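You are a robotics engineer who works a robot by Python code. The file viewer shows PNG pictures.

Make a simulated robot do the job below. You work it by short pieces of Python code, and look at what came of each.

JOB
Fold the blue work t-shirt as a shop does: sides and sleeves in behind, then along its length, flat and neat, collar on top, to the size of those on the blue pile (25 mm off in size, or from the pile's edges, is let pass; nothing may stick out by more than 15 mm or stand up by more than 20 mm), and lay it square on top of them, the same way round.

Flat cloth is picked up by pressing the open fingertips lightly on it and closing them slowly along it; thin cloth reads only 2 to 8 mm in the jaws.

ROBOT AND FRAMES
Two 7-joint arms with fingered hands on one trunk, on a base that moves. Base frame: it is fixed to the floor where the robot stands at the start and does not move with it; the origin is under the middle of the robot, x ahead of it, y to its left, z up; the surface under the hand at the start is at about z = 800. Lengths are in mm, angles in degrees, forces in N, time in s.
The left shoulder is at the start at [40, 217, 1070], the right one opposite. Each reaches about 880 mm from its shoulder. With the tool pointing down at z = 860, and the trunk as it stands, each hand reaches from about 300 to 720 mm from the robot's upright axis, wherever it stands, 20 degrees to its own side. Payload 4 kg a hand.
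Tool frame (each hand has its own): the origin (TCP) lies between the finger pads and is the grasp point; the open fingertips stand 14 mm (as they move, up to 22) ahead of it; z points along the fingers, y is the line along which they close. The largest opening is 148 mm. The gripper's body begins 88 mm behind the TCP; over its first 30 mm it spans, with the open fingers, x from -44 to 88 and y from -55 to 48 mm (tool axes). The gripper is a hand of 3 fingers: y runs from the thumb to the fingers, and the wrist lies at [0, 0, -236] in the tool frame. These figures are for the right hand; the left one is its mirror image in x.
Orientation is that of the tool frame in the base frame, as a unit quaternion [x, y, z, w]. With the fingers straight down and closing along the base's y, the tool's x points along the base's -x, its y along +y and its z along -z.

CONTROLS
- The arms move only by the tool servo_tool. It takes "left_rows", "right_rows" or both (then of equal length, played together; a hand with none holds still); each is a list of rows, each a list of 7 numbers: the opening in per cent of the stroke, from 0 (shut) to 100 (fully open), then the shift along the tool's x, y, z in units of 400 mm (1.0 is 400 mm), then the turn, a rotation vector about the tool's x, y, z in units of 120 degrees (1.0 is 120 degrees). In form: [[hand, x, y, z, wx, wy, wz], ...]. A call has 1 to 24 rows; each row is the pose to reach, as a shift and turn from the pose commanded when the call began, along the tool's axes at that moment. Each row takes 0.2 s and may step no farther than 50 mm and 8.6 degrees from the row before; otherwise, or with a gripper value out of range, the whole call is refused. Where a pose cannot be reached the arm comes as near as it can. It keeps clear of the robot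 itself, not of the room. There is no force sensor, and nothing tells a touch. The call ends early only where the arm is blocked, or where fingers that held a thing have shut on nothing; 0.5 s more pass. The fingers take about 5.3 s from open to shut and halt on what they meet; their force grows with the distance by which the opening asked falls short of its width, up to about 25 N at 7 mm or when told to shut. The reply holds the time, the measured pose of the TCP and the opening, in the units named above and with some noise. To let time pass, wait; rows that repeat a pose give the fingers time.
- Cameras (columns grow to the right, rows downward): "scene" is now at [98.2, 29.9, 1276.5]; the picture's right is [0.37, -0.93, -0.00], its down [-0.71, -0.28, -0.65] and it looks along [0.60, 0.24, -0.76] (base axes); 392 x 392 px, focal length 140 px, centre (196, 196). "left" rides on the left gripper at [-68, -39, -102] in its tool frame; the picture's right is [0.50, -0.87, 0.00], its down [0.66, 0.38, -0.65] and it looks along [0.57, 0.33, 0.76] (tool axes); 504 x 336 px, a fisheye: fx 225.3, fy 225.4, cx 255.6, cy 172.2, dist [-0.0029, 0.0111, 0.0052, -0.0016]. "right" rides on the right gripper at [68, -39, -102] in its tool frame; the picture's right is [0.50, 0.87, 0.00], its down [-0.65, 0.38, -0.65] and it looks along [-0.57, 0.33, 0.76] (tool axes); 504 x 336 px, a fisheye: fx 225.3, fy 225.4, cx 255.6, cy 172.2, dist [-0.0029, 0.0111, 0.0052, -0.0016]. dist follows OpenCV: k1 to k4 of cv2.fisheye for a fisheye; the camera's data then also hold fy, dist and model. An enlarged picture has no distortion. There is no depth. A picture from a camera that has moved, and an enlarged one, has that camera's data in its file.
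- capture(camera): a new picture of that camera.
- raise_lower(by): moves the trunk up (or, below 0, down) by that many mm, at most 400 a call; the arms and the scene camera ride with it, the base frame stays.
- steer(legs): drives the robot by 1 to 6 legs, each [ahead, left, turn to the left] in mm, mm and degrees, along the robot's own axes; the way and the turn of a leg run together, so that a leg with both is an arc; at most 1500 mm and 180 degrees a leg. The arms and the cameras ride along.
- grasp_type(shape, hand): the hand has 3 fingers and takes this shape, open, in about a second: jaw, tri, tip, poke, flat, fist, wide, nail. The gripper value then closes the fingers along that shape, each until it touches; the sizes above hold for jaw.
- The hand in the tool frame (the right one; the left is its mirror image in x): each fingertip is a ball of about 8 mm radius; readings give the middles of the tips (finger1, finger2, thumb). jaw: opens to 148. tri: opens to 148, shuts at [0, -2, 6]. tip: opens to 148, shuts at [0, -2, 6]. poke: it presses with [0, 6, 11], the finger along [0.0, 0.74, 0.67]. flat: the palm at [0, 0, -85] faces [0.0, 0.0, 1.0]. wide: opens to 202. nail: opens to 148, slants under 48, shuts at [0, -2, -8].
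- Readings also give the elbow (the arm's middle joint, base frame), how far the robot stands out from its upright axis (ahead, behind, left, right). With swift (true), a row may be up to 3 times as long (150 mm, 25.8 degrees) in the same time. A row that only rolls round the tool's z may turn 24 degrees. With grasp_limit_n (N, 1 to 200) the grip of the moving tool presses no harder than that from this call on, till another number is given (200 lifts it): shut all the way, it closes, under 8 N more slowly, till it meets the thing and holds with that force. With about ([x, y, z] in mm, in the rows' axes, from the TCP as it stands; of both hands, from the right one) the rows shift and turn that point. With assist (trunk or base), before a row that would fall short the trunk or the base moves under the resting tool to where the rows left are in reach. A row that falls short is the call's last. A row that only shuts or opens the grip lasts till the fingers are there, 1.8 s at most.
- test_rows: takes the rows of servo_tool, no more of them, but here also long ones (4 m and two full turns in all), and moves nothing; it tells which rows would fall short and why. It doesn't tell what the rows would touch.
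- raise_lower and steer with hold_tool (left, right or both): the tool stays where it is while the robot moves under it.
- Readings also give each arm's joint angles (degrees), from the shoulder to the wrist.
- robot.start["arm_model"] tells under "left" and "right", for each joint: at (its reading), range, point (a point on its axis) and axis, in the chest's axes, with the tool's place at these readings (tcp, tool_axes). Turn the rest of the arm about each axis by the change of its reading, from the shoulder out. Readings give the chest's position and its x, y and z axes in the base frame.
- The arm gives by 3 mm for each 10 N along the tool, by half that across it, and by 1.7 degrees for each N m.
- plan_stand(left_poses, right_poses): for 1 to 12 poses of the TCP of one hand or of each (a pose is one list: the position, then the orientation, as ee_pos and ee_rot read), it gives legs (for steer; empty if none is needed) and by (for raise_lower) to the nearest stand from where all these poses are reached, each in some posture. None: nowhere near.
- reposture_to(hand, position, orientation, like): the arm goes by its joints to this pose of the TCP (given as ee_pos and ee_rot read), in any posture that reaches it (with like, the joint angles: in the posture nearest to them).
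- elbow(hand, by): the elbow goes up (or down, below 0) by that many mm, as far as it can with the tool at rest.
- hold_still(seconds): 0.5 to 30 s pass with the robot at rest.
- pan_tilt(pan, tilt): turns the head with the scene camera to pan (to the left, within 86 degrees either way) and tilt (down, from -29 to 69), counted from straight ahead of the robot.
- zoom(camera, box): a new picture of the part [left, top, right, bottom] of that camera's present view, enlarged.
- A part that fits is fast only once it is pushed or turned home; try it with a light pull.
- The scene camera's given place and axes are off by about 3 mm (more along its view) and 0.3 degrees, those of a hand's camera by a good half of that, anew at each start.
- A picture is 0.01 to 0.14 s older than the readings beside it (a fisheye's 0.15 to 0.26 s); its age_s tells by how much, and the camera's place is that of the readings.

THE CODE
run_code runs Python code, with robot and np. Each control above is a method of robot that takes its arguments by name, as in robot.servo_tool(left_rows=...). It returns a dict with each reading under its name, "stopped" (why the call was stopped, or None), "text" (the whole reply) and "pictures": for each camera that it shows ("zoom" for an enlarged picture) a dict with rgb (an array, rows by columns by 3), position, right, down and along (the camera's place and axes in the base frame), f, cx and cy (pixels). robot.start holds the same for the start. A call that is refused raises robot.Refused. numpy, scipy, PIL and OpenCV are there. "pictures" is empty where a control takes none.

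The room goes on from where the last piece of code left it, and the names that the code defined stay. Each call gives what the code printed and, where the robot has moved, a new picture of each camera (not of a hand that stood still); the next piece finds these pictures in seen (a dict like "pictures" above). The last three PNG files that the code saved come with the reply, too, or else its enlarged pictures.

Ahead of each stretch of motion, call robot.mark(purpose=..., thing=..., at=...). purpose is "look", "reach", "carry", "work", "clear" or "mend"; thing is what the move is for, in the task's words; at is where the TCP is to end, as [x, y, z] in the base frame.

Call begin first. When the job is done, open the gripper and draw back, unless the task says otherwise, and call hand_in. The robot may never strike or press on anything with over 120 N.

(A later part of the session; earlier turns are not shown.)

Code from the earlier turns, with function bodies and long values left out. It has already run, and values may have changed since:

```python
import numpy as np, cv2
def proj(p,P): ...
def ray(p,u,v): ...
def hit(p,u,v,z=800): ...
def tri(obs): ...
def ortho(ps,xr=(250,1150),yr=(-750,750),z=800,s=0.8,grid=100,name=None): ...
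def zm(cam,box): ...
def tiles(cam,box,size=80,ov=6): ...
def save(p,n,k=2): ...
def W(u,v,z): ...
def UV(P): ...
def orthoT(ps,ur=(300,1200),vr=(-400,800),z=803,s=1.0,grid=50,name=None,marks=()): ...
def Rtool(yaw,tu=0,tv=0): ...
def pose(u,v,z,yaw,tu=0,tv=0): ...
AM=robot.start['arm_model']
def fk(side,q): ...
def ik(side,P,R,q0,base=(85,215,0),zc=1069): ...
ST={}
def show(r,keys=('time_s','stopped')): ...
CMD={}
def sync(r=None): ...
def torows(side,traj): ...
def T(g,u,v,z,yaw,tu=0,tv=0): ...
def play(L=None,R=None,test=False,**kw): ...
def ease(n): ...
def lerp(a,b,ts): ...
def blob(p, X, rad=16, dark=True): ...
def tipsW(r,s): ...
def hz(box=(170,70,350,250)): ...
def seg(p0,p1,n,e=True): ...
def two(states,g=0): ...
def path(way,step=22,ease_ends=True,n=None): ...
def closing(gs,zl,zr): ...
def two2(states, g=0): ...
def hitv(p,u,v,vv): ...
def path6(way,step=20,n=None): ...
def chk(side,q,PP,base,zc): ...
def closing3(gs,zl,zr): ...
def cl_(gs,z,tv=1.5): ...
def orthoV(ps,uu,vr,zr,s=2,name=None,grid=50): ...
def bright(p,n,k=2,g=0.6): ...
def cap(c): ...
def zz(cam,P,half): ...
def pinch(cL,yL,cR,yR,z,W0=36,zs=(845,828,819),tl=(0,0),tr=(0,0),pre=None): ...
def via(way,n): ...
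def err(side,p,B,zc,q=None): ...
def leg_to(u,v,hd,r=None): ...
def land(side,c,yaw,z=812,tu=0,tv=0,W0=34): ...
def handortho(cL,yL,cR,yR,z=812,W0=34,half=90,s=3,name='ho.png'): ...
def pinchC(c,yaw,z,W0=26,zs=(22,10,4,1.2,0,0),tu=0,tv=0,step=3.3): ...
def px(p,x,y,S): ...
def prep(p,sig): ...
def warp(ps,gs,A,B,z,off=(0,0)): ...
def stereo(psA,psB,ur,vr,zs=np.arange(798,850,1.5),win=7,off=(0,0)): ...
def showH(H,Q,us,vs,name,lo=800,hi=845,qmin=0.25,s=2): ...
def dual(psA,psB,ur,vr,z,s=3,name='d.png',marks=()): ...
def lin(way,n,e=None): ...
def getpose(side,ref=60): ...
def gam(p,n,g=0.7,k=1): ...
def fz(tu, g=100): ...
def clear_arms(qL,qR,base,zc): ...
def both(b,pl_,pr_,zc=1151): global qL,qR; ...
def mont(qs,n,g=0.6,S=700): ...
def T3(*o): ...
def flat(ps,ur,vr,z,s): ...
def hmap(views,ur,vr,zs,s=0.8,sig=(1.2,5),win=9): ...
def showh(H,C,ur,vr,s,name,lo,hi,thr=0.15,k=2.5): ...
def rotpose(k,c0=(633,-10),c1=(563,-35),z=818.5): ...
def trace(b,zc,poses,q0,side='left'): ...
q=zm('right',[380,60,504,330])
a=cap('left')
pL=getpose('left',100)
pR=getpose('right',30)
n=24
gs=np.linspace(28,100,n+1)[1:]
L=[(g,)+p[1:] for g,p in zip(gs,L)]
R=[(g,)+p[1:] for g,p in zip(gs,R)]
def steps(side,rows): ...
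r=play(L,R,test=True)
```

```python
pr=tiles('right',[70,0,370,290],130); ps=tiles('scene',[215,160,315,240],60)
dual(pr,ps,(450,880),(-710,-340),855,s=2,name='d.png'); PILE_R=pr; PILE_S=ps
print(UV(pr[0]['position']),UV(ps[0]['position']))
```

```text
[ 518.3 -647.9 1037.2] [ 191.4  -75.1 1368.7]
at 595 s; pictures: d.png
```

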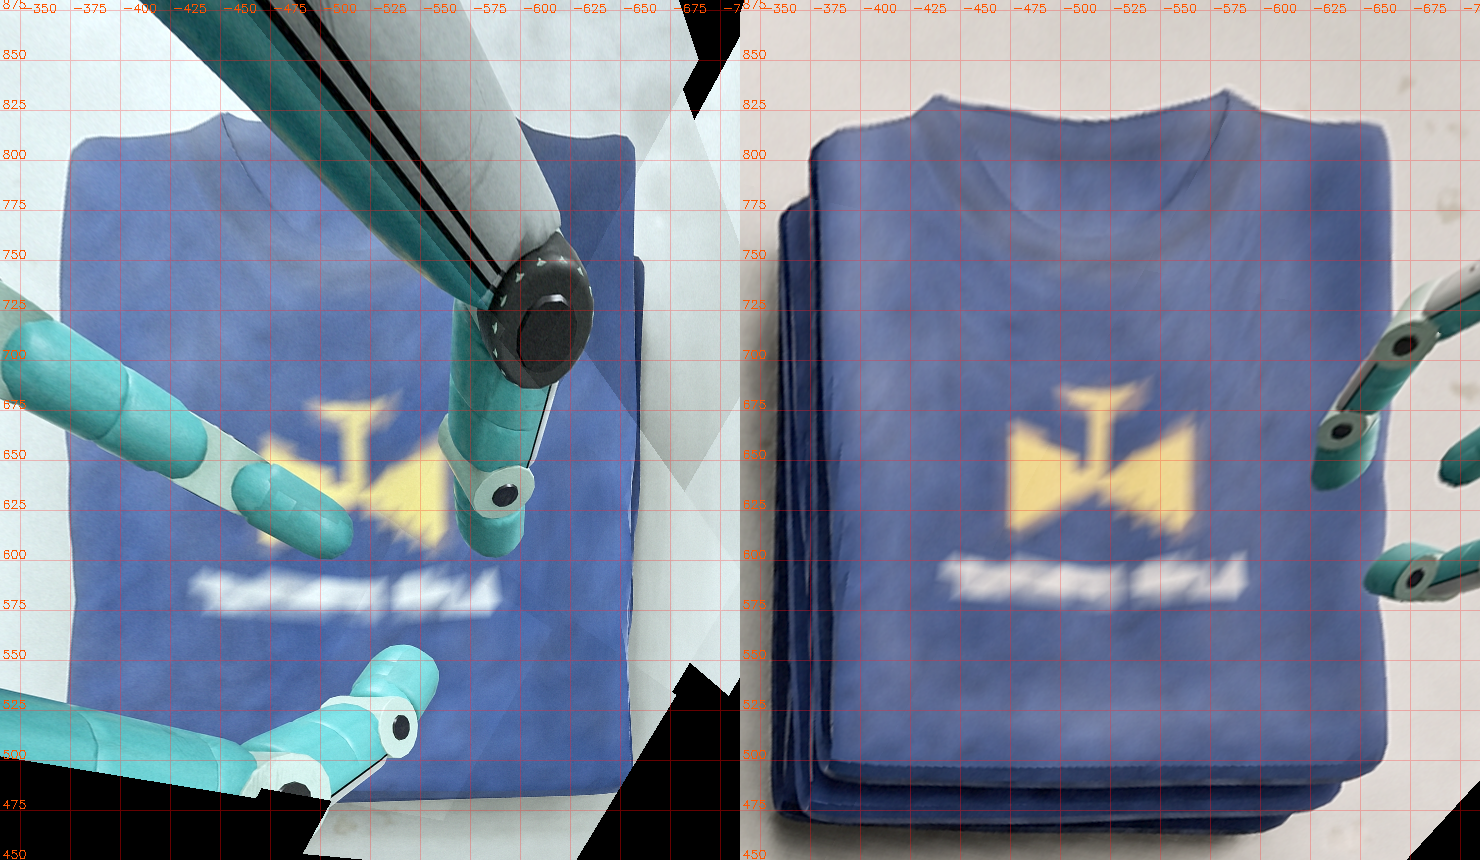

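```python
import inspect
print(rotpose(0),rotpose(1))
print(ST['r']['text'] if 'text' in ST['r'] else ST['r'])
p=cap('scene')
print(p.keys())
```

```text
((np.float64(633.0), np.float64(158.0), 818.5, 180, 0, 0), (np.float64(633.0), np.float64(-66.0), 818.5, 180, 0, 0)) ((np.float64(731.0), np.float64(-34.99999999999999), 818.5, 90, 0, 0), (np.float64(507.0), np.float64(-35.0), 818.5, 90, 0, 0))
time_s: 594.5
left_ee_pos: [527.9, -111.7, 950.2]
left_ee_rot: [0.735, -0.678, -0.003, -0.001]
left_gripper_width: 41.6
left_shape: jaw
left_fingertips: [[-23.4, 13.5, 6.3], [25.5, 14.0, 6.1], [0.5, -30.0, 5.9]]
left_joint angles: [98.7, 25.8, -95.3, 110.1, -115.8, 103.9, 72.3]
left_elbow: [544.0, 168.9, 1205.0]
right_ee_pos: [514.6, -627.0, 934.7]
right_ee_rot: [-0.212, 0.977, -0.023, 0.025]
right_gripper_width: 40.3
right_shape: jaw
right_fingertips: [[24.3, 13.5, 5.7], [-23.5, 13.9, 6.0], [0.1, -28.8, 5.9]]
right_joint angles: [101.0, 51.7, -106.2, 73.4, -113.5, 97.7, 39.9]
right_elbow: [218.0, -604.0, 1195.0]
trunk travel left (down, up): [-327.0, 179.0]
robot x, y, heading: [82.2, -58.1, -16.7]
stands out: [630.0, 280.0, 410.0, 560.0]
chest position: [86.5, -60.9, 1155.3]
chest axes: [[0.9587, -0.2843, -0.0047], [0.2843, 0.9587, 0.002], [0.0039, -0.0033, 1.0]]
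head pan, tilt: [-0.1, 44.9]
dict_keys(['position', 'right', 'down', 'along', 'f', 'cx', 'cy', 'age_s', 'rgb'])
at 595 s; pictures: none, as the robot has not moved
```

```python
ps=tiles('scene',(110,90,300,290),size=70)
print(len(ps))
orthoT(ps,(380,900),(-300,300),z=825,s=1.6,name='o.png')
p=cap('scene'); gam(p,'s.png',0.8,2)
```

```text
12
at 595 s; pictures: o.png, s.png
```

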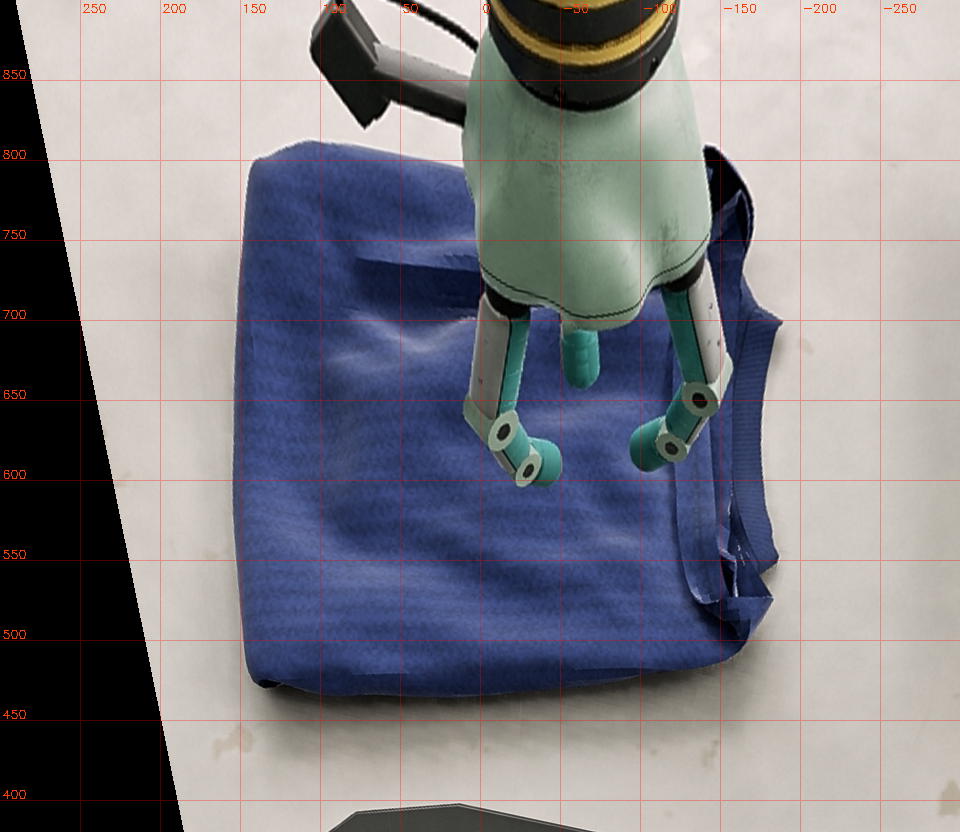

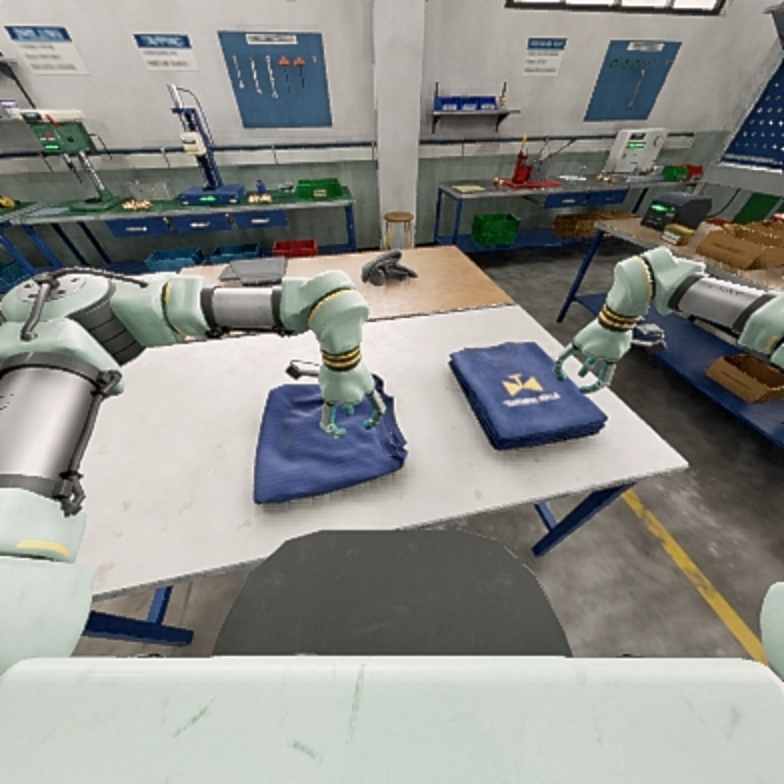

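```python
pl=cap('left'); pr=cap('right')
gam(pl,'l.png',0.65,2); gam(pr,'r.png',0.65,2)
print(UV(pl['position']),UV(pr['position']))
```

```text
[ 563.5    4.7 1052.7] [ 518.3 -647.9 1037.2]
at 595 s; pictures: l.png, r.png
```

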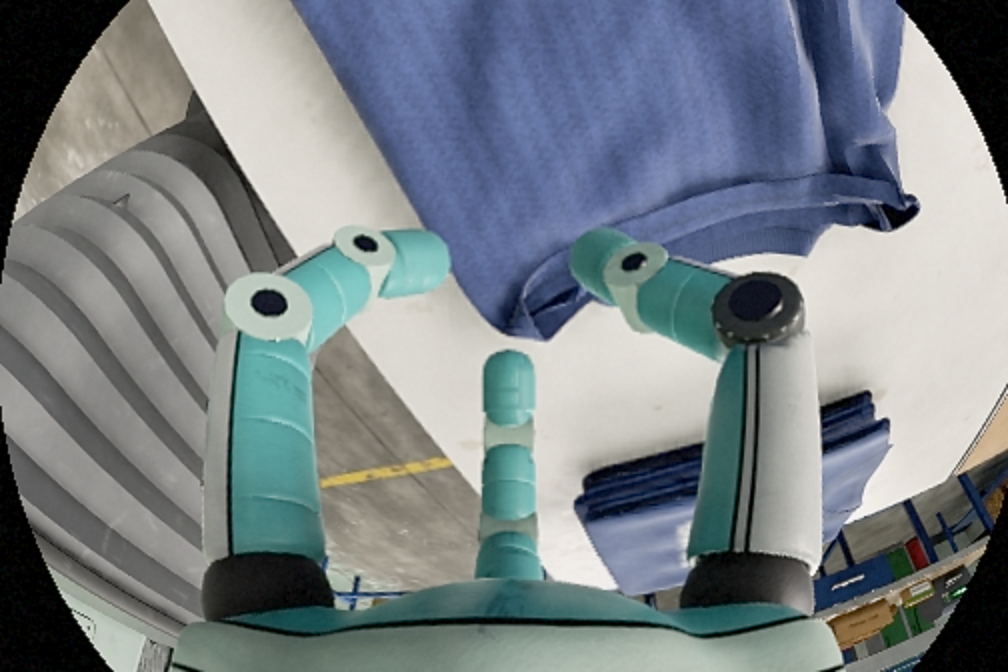

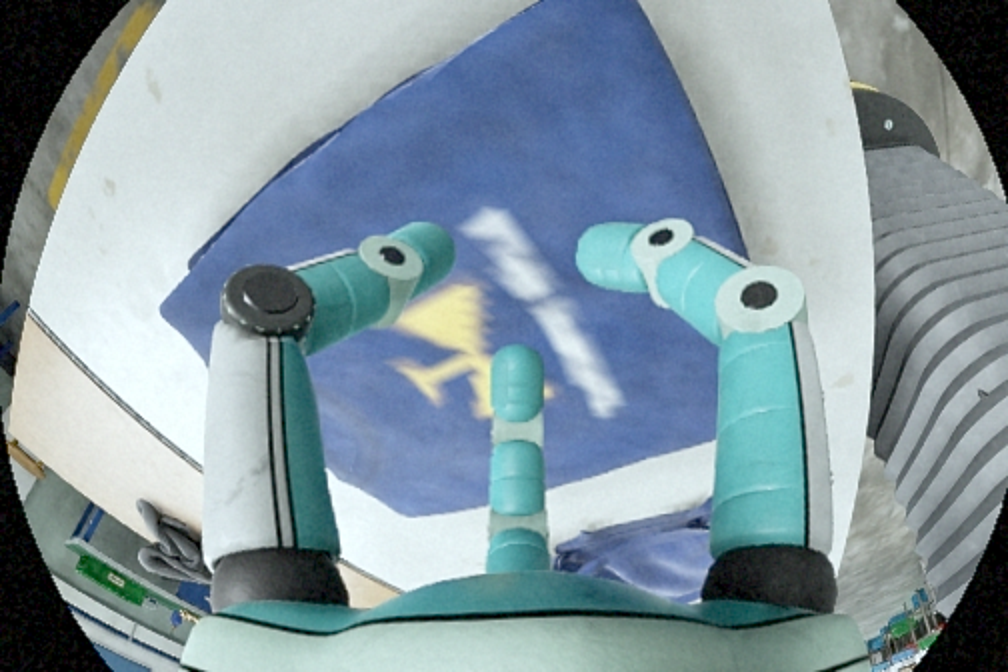

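```python
a=zm('left',[220,70,340,190]); b=zm('left',[370,20,480,130]); c=zm('right',[265,235,375,315])
gam(a,'a.png',0.55,1); gam(b,'b.png',0.55,1); gam(c,'c.png',0.55,1)
print(a['rgb'].shape)
```

```text
(504, 504, 3)
at 595 s; pictures: a.png, b.png, c.png
```

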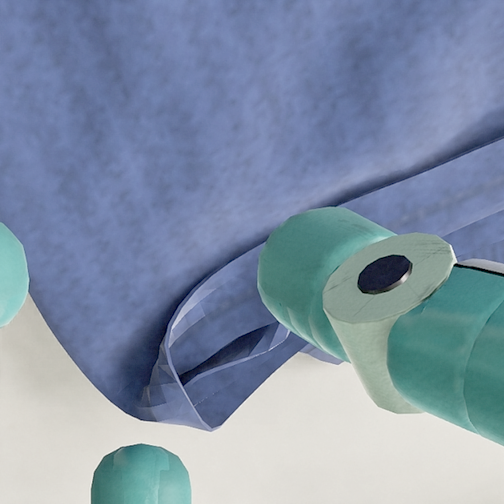

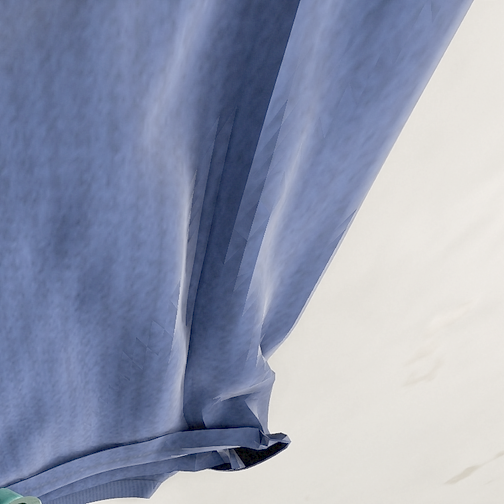

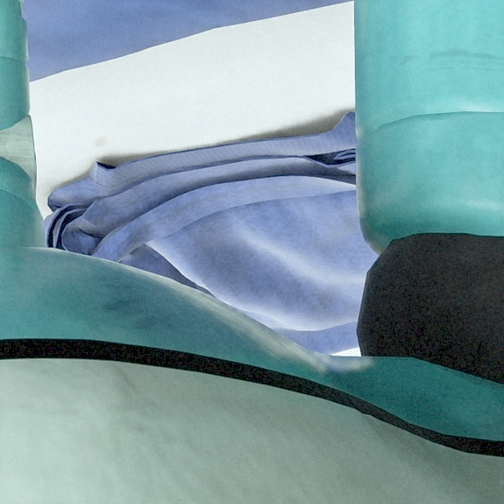

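```python
sa=zm('scene',[180,212,214,246]); sb=zm('scene',[176,178,210,212])
la=zm('left',[235,115,305,185]); lb=zm('left',[410,65,480,135])
mont([sa,la],'a.png',0.55,700); mont([sb,lb],'b.png',0.55,700)
```

```text
at 595 s; pictures: a.png, b.png
```

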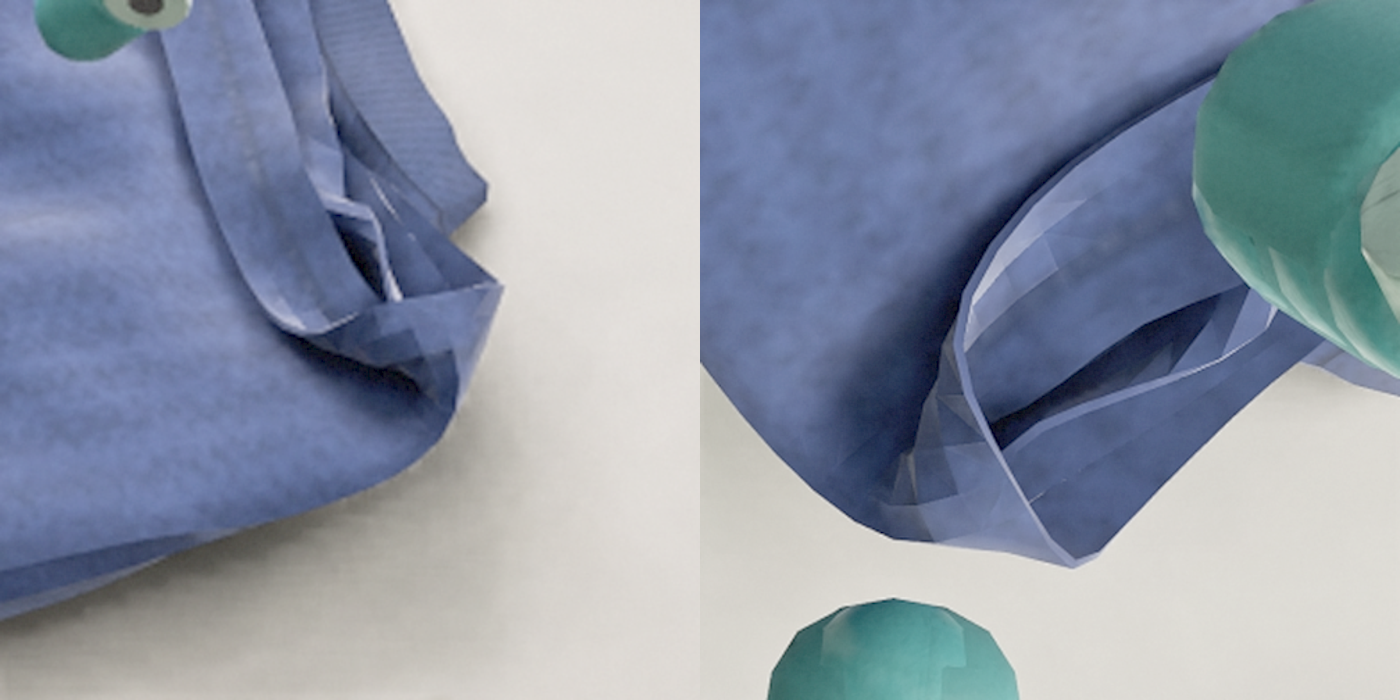

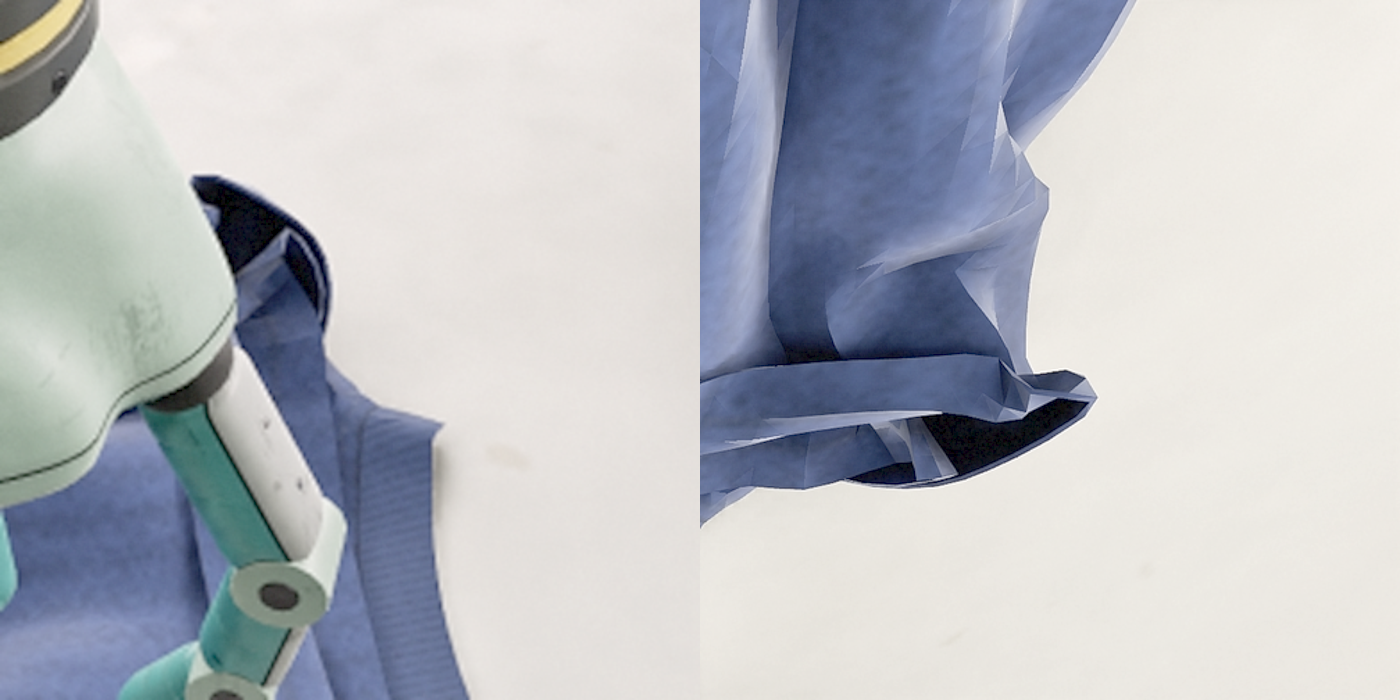

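```python
for nm,(A,a_),(B,b_) in [('near tip',(sa,(500,285)),(la,(375,565))),('near F',(sa,(305,333)),(la,(262,330))),('near B',(sa,(375,215)),(la,(575,320))),('near B2',(sa,(398,298)),(la,(305,450))),
   ('far tip',(sb,(195,178)),(lb,(395,400))),('far B',(sb,(288,232)),(lb,(255,475))),('far low',(sb,(328,300)),(lb,(190,487)))]:
    P,e=tri([px(A,*a_,700),px(B,*b_,700)]); print(nm,UV(P).round(0),e)
print(UV(ps[0]['position']))
```

```text
near tip [ 519. -179.  834.] [array([-3.6,  5.1]), array([9.8, 8.7])]
near F [ 517. -137.  835.] [array([-1.5,  1.6]), array([3.8, 3.6])]
near B [ 552. -159.  820.] [array([-2.2,  2.9]), array([6.3, 5.5])]
near B2 [ 518. -156.  838.] [array([-5. ,  6.3]), array([13.1, 12. ])]
far tip [ 773. -137.  856.] [array([0.1, 0.2]), array([0.5, 0. ])]
far B [ 765. -160.  839.] [array([0. , 0.8]), array([1.4, 0.2])]
far low [ 762. -170.  819.] [array([ 0.3, -6.5]), array([-10.1,  -1.7])]
[ 191.4  -75.1 1368.7]
at 595 s; pictures: none, as the robot has not moved
```

```python
r=ST['r']; qL=np.array(r['left_joint angles']); qR=np.array(r['right_joint angles'])
b=(86.7,-51.2,-12)
print(AM['left']['range'])
for tu in (0,10): 
    both(b,(765,-150,834,180,tu,0),(517,-158,828,180,0,0),1155)
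both(b,(765,-50,915,180,8,0),(510,-50,915,180,0,0),1155)
for bv in (250,300,350):
    b2=(86.7,bv,-12)
    both(b2,(765,bv+51-50,915,180,8,0),(505,bv+51-50,915,180,0,0),1155)
    both(b2,(765,470,835,180,5,-15),(500,470,835,180,0,-15),1155)
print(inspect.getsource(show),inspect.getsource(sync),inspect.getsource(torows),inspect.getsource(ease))
```

```text
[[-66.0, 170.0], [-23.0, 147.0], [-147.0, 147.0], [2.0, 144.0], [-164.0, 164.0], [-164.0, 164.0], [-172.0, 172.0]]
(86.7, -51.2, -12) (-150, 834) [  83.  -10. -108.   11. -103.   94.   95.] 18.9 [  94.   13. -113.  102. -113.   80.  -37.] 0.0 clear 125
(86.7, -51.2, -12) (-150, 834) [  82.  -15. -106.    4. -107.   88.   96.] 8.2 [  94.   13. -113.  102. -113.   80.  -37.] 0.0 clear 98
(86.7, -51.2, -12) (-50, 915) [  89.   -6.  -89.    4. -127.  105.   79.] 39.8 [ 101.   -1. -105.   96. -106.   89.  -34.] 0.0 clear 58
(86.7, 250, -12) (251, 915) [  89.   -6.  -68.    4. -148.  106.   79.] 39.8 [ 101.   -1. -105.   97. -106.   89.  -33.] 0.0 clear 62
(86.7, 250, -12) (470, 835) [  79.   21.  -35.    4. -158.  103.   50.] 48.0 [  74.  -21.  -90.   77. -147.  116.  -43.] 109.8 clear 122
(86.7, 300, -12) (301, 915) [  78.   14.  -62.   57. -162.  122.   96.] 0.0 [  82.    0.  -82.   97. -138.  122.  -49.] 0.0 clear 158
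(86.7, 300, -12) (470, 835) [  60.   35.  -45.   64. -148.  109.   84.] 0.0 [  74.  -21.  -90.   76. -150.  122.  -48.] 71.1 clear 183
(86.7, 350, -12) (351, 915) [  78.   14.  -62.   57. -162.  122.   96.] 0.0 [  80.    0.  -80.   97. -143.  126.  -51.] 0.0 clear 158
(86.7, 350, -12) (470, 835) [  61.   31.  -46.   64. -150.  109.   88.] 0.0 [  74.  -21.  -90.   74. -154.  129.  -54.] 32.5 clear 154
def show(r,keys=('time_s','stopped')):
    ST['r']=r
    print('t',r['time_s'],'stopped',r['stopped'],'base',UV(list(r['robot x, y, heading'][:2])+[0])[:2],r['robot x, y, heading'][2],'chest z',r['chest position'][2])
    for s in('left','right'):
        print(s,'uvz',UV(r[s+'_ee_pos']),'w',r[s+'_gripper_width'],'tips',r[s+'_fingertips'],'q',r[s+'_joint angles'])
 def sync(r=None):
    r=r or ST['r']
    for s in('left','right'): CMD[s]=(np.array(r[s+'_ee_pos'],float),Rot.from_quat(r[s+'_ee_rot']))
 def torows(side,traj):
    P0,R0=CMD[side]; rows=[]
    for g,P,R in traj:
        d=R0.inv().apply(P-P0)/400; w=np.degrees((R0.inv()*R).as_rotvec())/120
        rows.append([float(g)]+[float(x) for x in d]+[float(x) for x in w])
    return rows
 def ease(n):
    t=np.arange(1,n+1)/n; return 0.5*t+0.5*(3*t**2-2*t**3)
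at 595 s; pictures: none, as the robot has not moved
```

```python
def chain(b,pairs,zc=1155,q0=None,n=4,verbose=True):
    r=ST['r']; ql,qr=q0 or (np.array(r['left_joint angles']),np.array(r['right_joint angles']))
    prev=None
    for pl_,pr_ in pairs:
        ks=[1] if prev is None else np.arange(1,n+1)/n
        for k in ks:
            a=np.array(pl_,float) if prev is None else np.array(prev[0])+(np.array(pl_)-np.array(prev[0]))*k
            c=np.array(pr_,float) if prev is None else np.array(prev[1])+(np.array(pr_)-np.array(prev[1]))*k
            for it in range(2):
                ql,eL=ik('left',W(*a[:3]),Rtool(*a[3:]),ql,b,zc); qr,eR=ik('right',W(*c[:3]),Rtool(*c[3:]),qr,b,zc)
        prev=(pl_,pr_)
        A_,B_=clear_arms(ql,qr,b,zc)
        seg=lambda a,b_: np.array([np.array(a)+(np.array(b_)-np.array(a))*t for t in np.linspace(0,1,12)])
        SL=np.r_[seg(A_[3],A_[5]),seg(A_[5],A_[-1])[:8]]; SR=np.r_[seg(B_[3],B_[5]),seg(B_[5],B_[-1])[:8]]
        d=np.linalg.norm(SL[:,None]-SR[None],axis=2).min()
        if verbose: print(b,np.round(pl_[:3]),np.round(ql),round(eL,1),np.round(qr),round(eR,1),'clear',round(d))
    return ql,qr
cur=((535,-68,950,99,0,0),(564,-583,935,29,0,0))
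for b in [(86.7,-51.2,-12),(86.7,-130,-12),(86.7,-100,-20)]:
    o=b[1]+51.2
    c0=((535,-68+o,950,99,0,0),(564,-583+o,935,29,0,0))
    q=chain(b,[c0,((765,-150,880,180,10,0),(517,-158,880,180,0,0)),((765,-150,834,180,10,0),(517,-158,828,180,0,0)),((765,-50,915,180,8,0),(510,-50,915,180,0,0)),((765,b[1]+60,915,180,8,0),(510,b[1]+60,915,180,0,0)),((765,b[1]+110,835,180,5,-15),(500,b[1]+110,835,180,0,-15))])
    print()
```

```text
(86.7, -51.2, -12) [535. -68. 950.] [  98.   26.  -95.  110. -116.  103.   72.] 0.0 [ 100.   48. -107.   66. -111.  101.   34.] 0.0 clear 514
(86.7, -51.2, -12) [ 765 -150  880] [  86.   -1.  -91.   37. -128.   95.  112.] 0.0 [  98.   14. -109.  104. -110.   85.  -39.] 0.0 clear 149
(86.7, -51.2, -12) [ 765 -150  834] [  81.   -2.  -91.   33. -128.   91.  112.] 0.0 [  93.   13. -112.  102. -115.   82.  -37.] 0.0 clear 144
(86.7, -51.2, -12) [765 -50 915] [  90.   17.  -92.   57. -126.  101.  112.] 0.0 [ 100.   -1. -104.   96. -107.   90.  -35.] 0.0 clear 161
(86.7, -51.2, -12) [765.   9. 915.] [  90.   25.  -92.   65. -126.  100.  111.] 0.0 [ 100.  -10. -103.   87. -106.   91.  -35.] 0.0 clear 158
(86.7, -51.2, -12) [765.  59. 835.] [  76.   36.  -82.   64. -116.   86.  104.] 0.0 [  74.  -21.  -90.   74. -155.  130.  -55.] 24.8 clear 165

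(86.7, -130, -12) [ 535. -147.  950.] [  98.   26.  -95.  110. -116.  103.   72.] 0.0 [ 100.   48. -107.   66. -111.  101.   34.] 0.0 clear 514
(86.7, -130, -12) [ 765 -150  880] [  86.   14.  -91.   57. -130.   97.  116.] 0.0 [  97.    3. -107.   97. -109.   86.  -35.] 0.0 clear 160
(86.7, -130, -12) [ 765 -150  834] [  81.   13.  -91.   54. -131.   92.  117.] 0.0 [  92.    2. -110.   95. -113.   83.  -33.] 0.0 clear 158
(86.7, -130, -12) [765 -50 915] [  90.   28.  -91.   67. -127.  101.  110.] 0.0 [ 100.  -13. -103.   84. -106.   92.  -35.] 0.0 clear 156
(86.7, -130, -12) [765 -70 915] [  90.   25.  -91.   65. -127.  101.  111.] 0.0 [ 100.  -10. -103.   87. -106.   91.  -35.] 0.0 clear 158
(86.7, -130, -12) [765 -20 835] [  76.   36.  -81.   64. -117.   86.  103.] 0.0 [  74.  -21.  -90.   74. -155.  130.  -55.] 24.8 clear 165

(86.7, -100, -20) [ 535. -117.  950.] [  98.   36.  -96.  117. -117.  104.   77.] 0.0 [  98.   34. -106.   55. -109.  102.   28.] 0.0 clear 507
(86.7, -100, -20) [ 765 -150  880] [  86.   23.  -90.   65. -131.   98.  123.] 0.0 [  97.   -2. -107.   92. -108.   87.  -43.] 0.0 clear 175
(86.7, -100, -20) [ 765 -150  834] [  81.   22.  -90.   63. -133.   94.  124.] 0.0 [  92.   -3. -110.   90. -112.   83.  -41.] 0.0 clear 174
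(86.7, -100, -20) [765 -50 915] [  89.   37.  -91.   75. -128.  102.  116.] 0.0 [  99.  -17. -102.   81. -106.   92.  -41.] 0.0 clear 174
(86.7, -100, -20) [765 -40 915] [  89.   39.  -91.   76. -128.  102.  116.] 0.0 [  99.  -19. -102.   80. -105.   92.  -42.] 0.0 clear 173
(86.7, -100, -20) [765  10 835] [  74.   49.  -80.   74. -116.   84.  109.] 0.0 [  73.  -21.  -90.   80. -154.  125.  -54.] 64.3 clear 227
at 595 s; pictures: none, as the robot has not moved
```

```python
robot.mark(purpose='mend',thing='blue t-shirt: hem corners, to open the too wide length fold',at=[float(x) for x in W(765,-155,880)])
pl0=getpose('left',99); pr0=getpose('right',29); print(pl0,pr0)
n=22; e=np.arange(1,n+1)/n
def blend(p0,p1,n,ep=None,er=None,bump=0):
    p0=np.array(p0,float); p1=np.array(p1,float); t=np.arange(1,n+1)/n
    ep=ease(n) if ep is None else ep; er=t if er is None else er
    rows=[]
    for a,b_ in zip(ep,er):
        p=p0+(p1-p0)*a; p[4:]=p0[4:]+(p1[4:]-p0[4:])*b_; p[3]+=bump*np.sin(np.pi*a); rows.append(T(*p))
    return rows
L=blend([28]+list(pl0),[52,768,-158,885,180,10,0],n,er=ease(n),bump=10)
R=blend([28]+list(pr0),[52,517,-166,880,180,0,0],n,bump=20)
print(steps('left',L),steps('right',R))
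play(L,R,test=True)
```

```text
[np.float64(535.277407915217), np.float64(-68.06905740177608), np.float64(950.2), np.float64(99.31955640015391), np.float64(-0.2004089766774347), np.float64(0.3019270487730356)] [np.float64(564.2450441675973), np.float64(-582.7260849938899), np.float64(934.7), np.float64(29.13402255178977), np.float64(3.5075759594509033), np.float64(-1.6882644364832928)]
[14.7  4.6] [24.   6.9]
every row is in reach
left fingertips at the last pose, as now bent (base frame): [[729.0, -232.0, 875.0], [777.0, -236.0, 884.0], [756.0, -191.0, 879.0]]
right fingertips at the last pose, as now bent (base frame): [[525.0, -223.0, 873.0], [477.0, -219.0, 873.0], [505.0, -178.0, 873.0]]
at 595 s; pictures: scene
```

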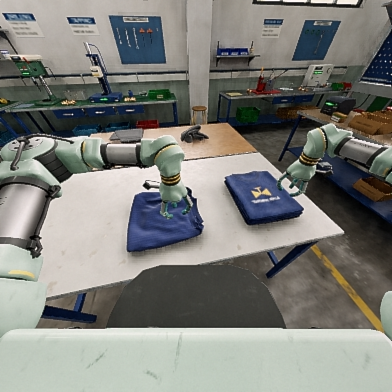

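```python
r=play(L,R)
pl=cap('left'); pr=cap('right')
a=zm('left',[170,70,340,240]); b=zm('right',[170,70,340,240])
mont([a,b],'a.png',0.55,700)
print(tipsW(r,'left'),tipsW(r,'right'))
```

```text
t 600.1 stopped None base [ 86.7 -51.2] -16.7 chest z 1155.3
left uvz [ 768.  -157.3  885. ] w 75.9 tips [[-39.7, 23.4, 6.4], [40.4, 23.5, 5.5], [-0.4, -46.4, 6.7]] q [87.1, -2.9, -91.5, 33.7, -127.1, 95.9, 110.2]
right uvz [ 518.2 -164.7  879.8] w 75.7 tips [[40.7, 23.3, 6.1], [-40.1, 23.1, 6.3], [0.4, -45.4, 6.1]] q [98.9, 15.4, -108.9, 104.7, -110.9, 85.7, -39.4]
TEXT ["left joints allow a turn about the tool's z of: [280.0, -70.0]", "right joints allow a turn about the tool's z of: [240.0, -130.0]"]
[[ 729.9 -180.6  871.9]
 [ 808.7 -180.9  886.5]
 [ 768.8 -110.9  878.3]] [[ 559.  -187.9  873.9]
 [ 478.2 -187.9  873.5]
 [ 518.6 -119.3  873.5]]
at 600 s; pictures: scene, right, left, a.png
```

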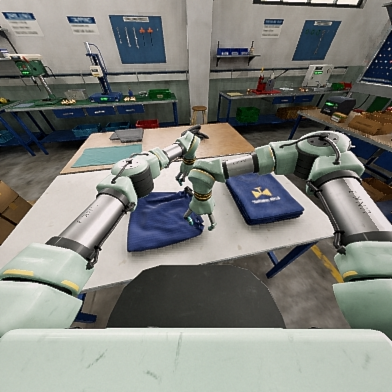

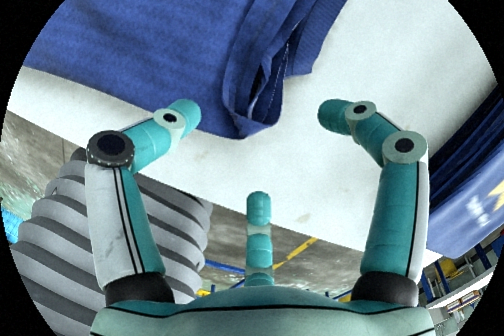

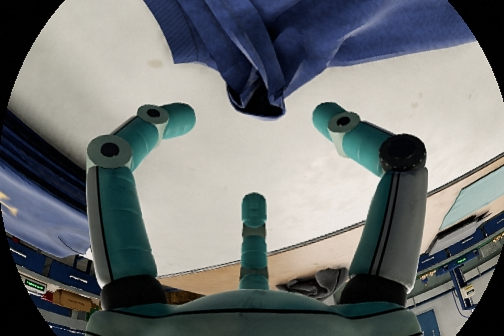

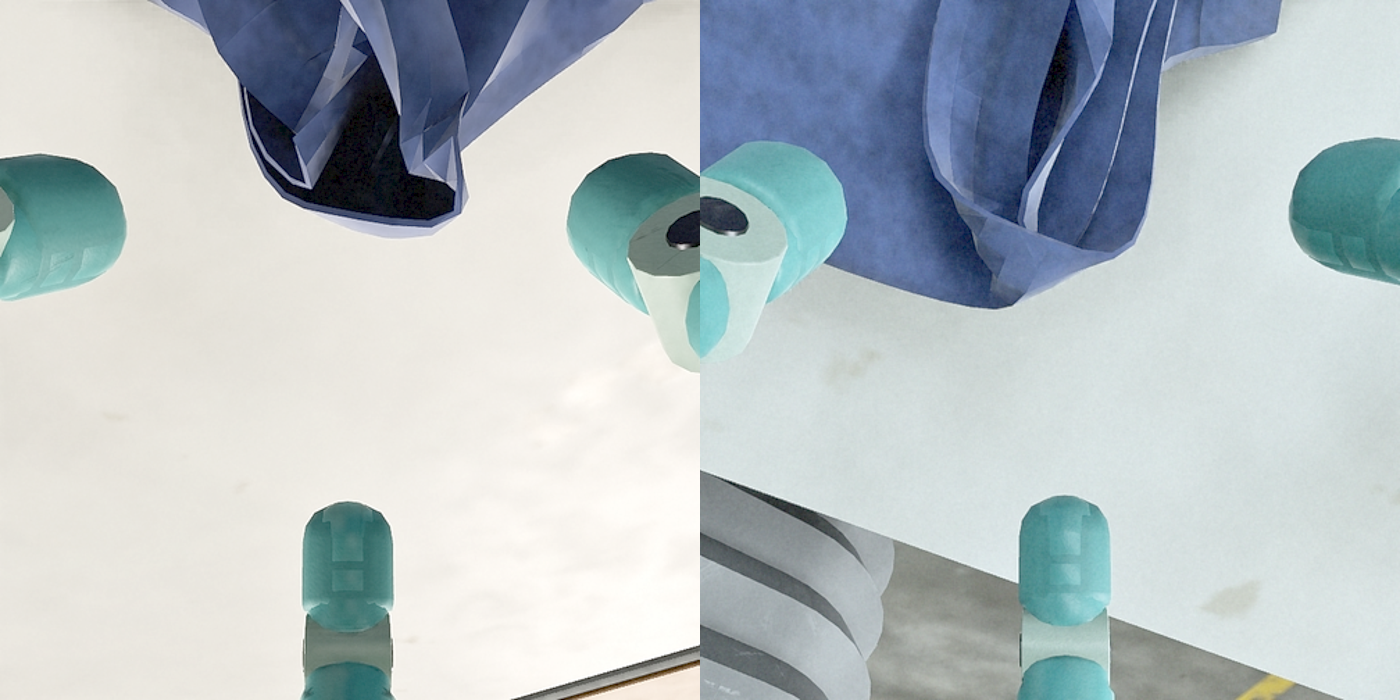

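```python
for nm,(A,a_),(B,b_) in [('near tip',(b,(425,255)),(la,(375,565))),('near F',(b,(238,175)),(la,(262,335))),('near B',(b,(405,115)),(la,(560,335))),('near B2',(b,(325,228)),(la,(305,450))),('near low',(b,(305,305)),(la,(185,530))),
   ('far tip',(a,(458,212)),(lb,(395,400))),('far B',(a,(305,187)),(lb,(255,475))),('far low',(a,(250,130)),(sb,(328,300)))]:
    P,e=tri([px(A,*a_,700),px(B,*b_,700)]); print(nm,UV(P).round(0),e)
orthoT([pl],(680,840),(-230,-70),z=835,s=4,grid=20,name='a.png'); orthoT([pr],(440,600),(-230,-70),z=828,s=4,grid=20,name='b.png')
```

```text
near tip [ 516. -186.  822.] [array([-0.2,  2.6]), array([ 2.5, -3.3])]
near F [ 515. -142.  826.] [array([-0. ,  0.8]), array([ 0.8, -1. ])]
near B [ 545. -163.  819.] [array([  2. , -20.3]), array([-19.5,  21.3])]
near B2 [ 513. -162.  824.] [array([ 0.1, -1.2]), array([-1.2,  1.4])]
near low [ 495. -167.  827.] [array([0. , 1.1]), array([ 1. , -1.6])]
far tip [ 768. -134.  860.] [array([0.8, 0.6]), array([-1.4,  0.4])]
far B [ 761. -158.  842.] [array([2.4, 1. ]), array([-2.6,  1.3])]
far low [ 756. -168.  819.] [array([-2.4,  3.1]), array([-1.8,  1.1])]
at 600 s; pictures: a.png, b.png
```

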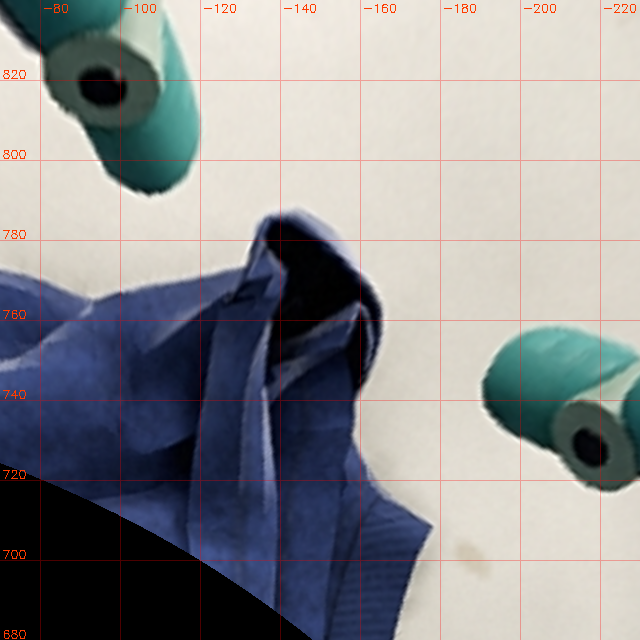

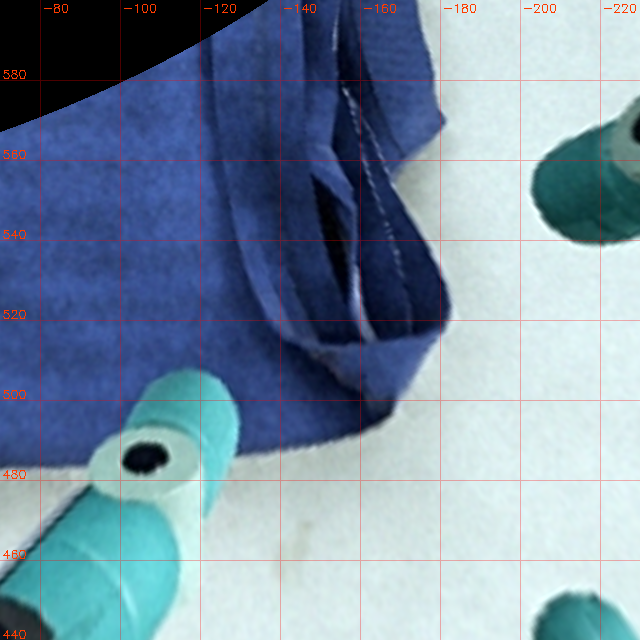

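```python
robot.mark(purpose='mend',thing='blue t-shirt: pinch the hem corners',at=[float(x) for x in W(760,-148,837)])
L=lin([[52,768,-158,885,180,10,0],[52,761,-157,850,180,10,0],[52,760,-157,837,180,10,0]],5)
R=lin([[52,517,-166,880,180,0,0],[52,516,-171,842,180,0,0],[52,516,-171,825,180,0,0]],5)
gs=list(np.linspace(52,0,14)[1:])+[0,0]
for g in gs:
    k=1-g/52
    L.append(T(g,760,-157+9*k,837,180,10,0)); R.append(T(g,516,-171+13*k,825,180,0,0))
# first lift
L+=lin([[0,760,-148,837,180,10,0],[0,761,-140,872,180,10,0]],3); R+=lin([[0,516,-158,825,180,0,0],[0,514,-148,868,180,0,0]],3)
r=play(L,R)
a=zm('left',[150,50,360,260]); b=zm('right',[150,50,360,260])
mont([a,b],'a.png',0.55,700)
s=zm('scene',[160,170,240,250]); gam(s,'s.png',0.6,2)
```

```text
t 605.8 stopped None base [ 86.7 -51.2] -16.7 chest z 1155.3
left uvz [ 761.8 -139.5  872.3] w 0.0 tips [[-8.1, 6.4, 6.6], [7.6, 6.4, 8.4], [-0.3, -7.4, 7.0]] q [86.1, 2.5, -92.1, 43.4, -127.8, 95.1, 115.2]
right uvz [ 514.7 -146.6  867.4] w 17.9 tips [[8.0, 5.0, 2.5], [-8.6, 4.7, 2.0], [-0.5, -11.7, 2.7]] q [97.4, 12.8, -109.0, 104.1, -112.1, 85.1, -36.8]
TEXT ["left joints allow a turn about the tool's z of: [290.0, -60.0]", "right joints allow a turn about the tool's z of: [240.0, -130.0]"]
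at 606 s; pictures: scene, right, left, a.png, s.png
```

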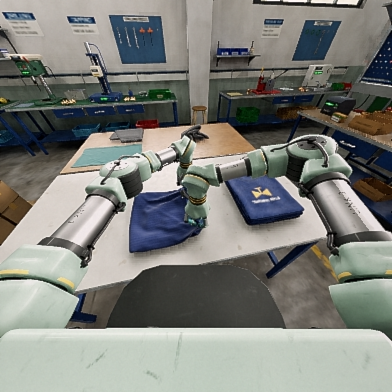

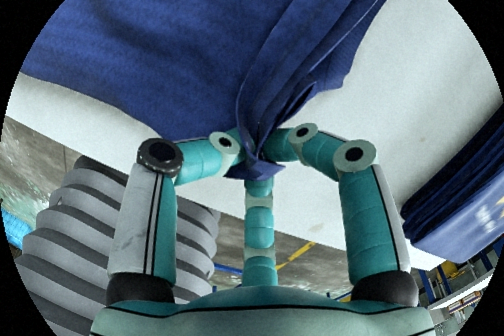

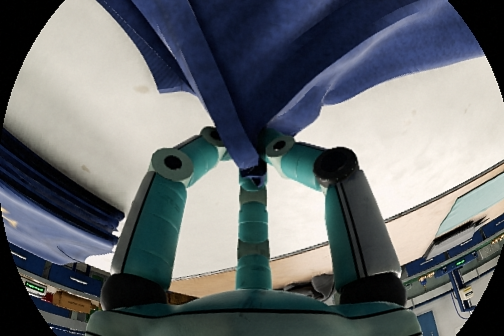

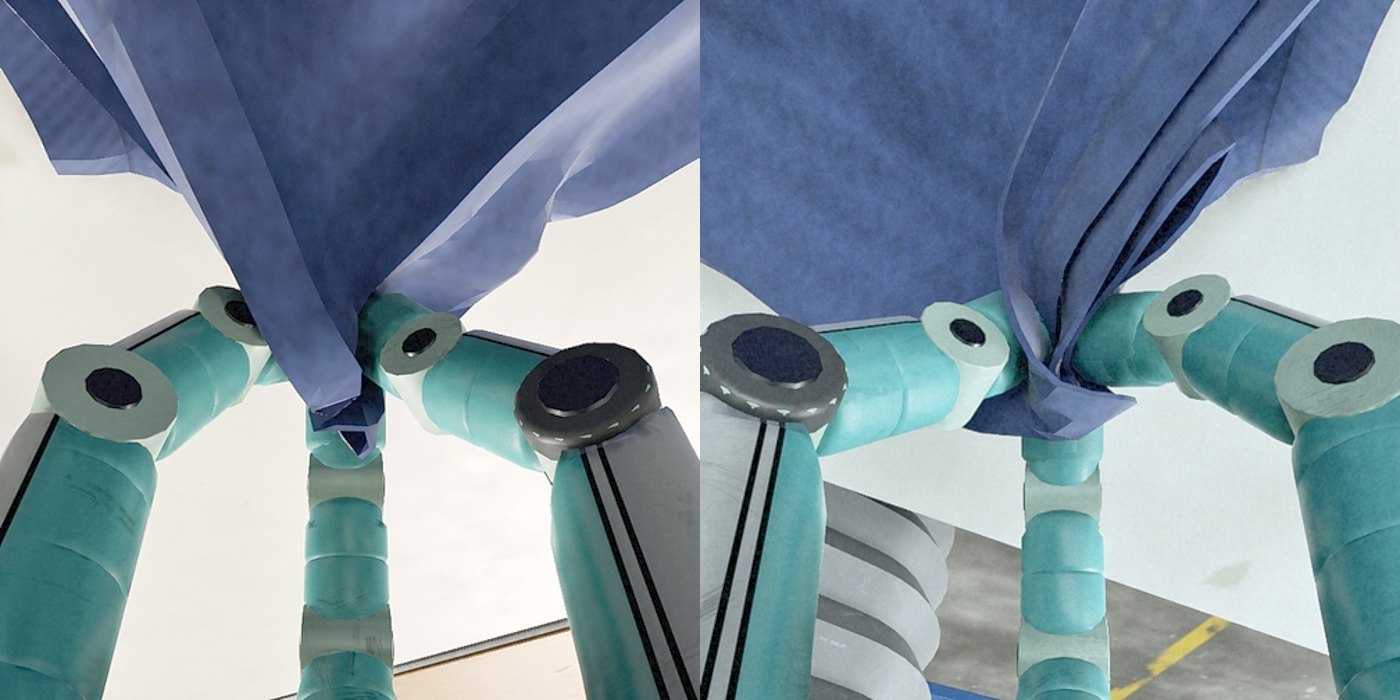

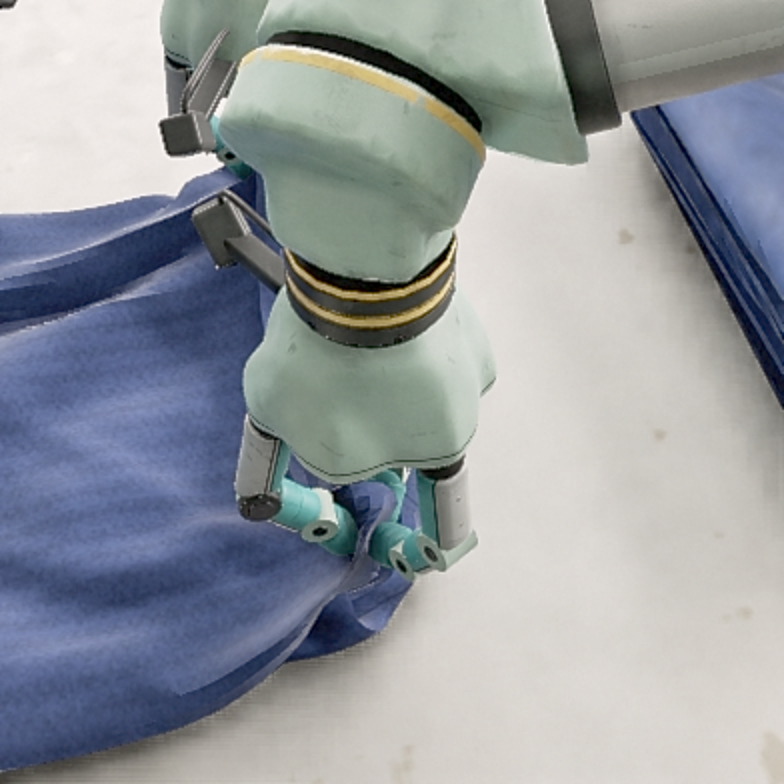

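```python
robot.mark(purpose='mend',thing='blue t-shirt: open the length fold',at=[float(x) for x in W(763,420,905)])
L=via([[0,761,-140,872,180,10,0],[0,763,-105,895,180,9,0],[0,764,-30,905,180,8,0]],7)
R=via([[0,514,-148,868,180,0,0],[0,510,-110,893,180,0,0],[0,506,-30,905,180,0,0]],7)
r=play(L,R)
s=zm('scene',[110,150,240,280]); gam(s,'s.png',0.6,2)
```

```text
t 608.5 stopped None base [ 86.7 -51.2] -16.7 chest z 1155.2
left uvz [764.6 -29.3 904.3] w 0.0 tips [[-8.1, 6.4, 6.6], [7.6, 6.4, 8.4], [-0.3, -7.4, 7.0]] q [89.8, 19.9, -92.6, 61.2, -125.8, 99.3, 113.1]
right uvz [507.7 -27.9 904.1] w 17.9 tips [[8.0, 5.0, 2.5], [-8.6, 4.7, 2.0], [-0.5, -11.7, 2.7]] q [99.8, -3.8, -103.9, 94.3, -107.9, 89.6, -32.5]
TEXT ["left joints allow a turn about the tool's z of: [290.0, -70.0]", "right joints allow a turn about the tool's z of: [230.0, -140.0]"]
at 609 s; pictures: scene, right, left, s.png
```

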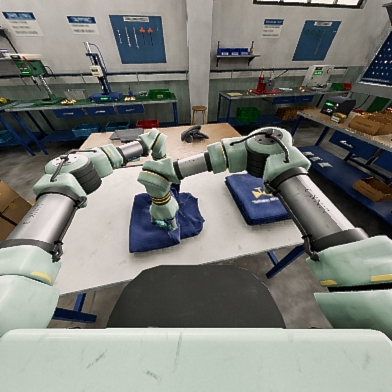

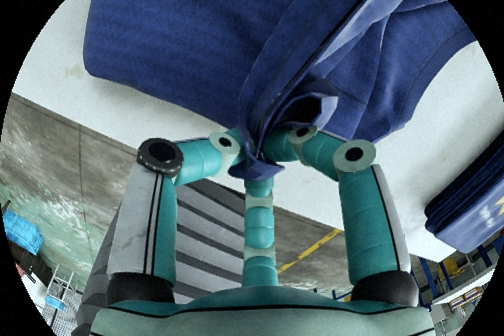

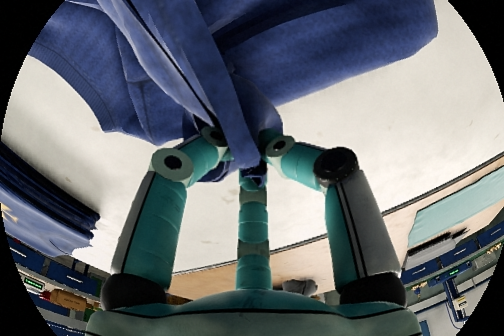

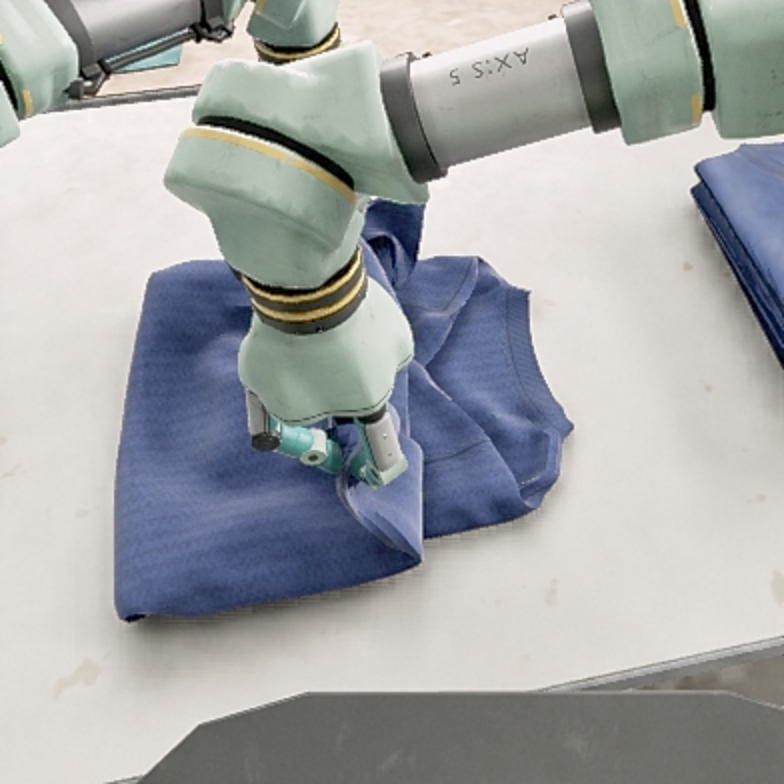

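```python
leg=leg_to(86,390,-12); print(leg)
r=robot.steer(legs=[leg]); show(r); sync()
s=zm('scene',[130,130,330,330]); gam(s,'s.png',0.6,2)
```

```text
[-92.393521035372, 431.38642191537804, 0.0]
t 614.5 stopped None base [ 88.  388.8] -16.4 chest z 1155.3
left uvz [763.3 416.7 904.2] w 0.0 tips [[-8.1, 6.4, 6.6], [7.6, 6.4, 8.4], [-0.3, -7.4, 7.0]] q [89.8, 20.0, -92.6, 61.2, -125.8, 99.3, 113.1]
right uvz [505.8 417.5 903.9] w 17.9 tips [[8.0, 5.0, 2.5], [-8.6, 4.7, 2.0], [-0.5, -11.7, 2.7]] q [99.7, -3.8, -103.9, 94.4, -107.9, 89.6, -32.3]
at 615 s; pictures: scene, right, left, s.png
```

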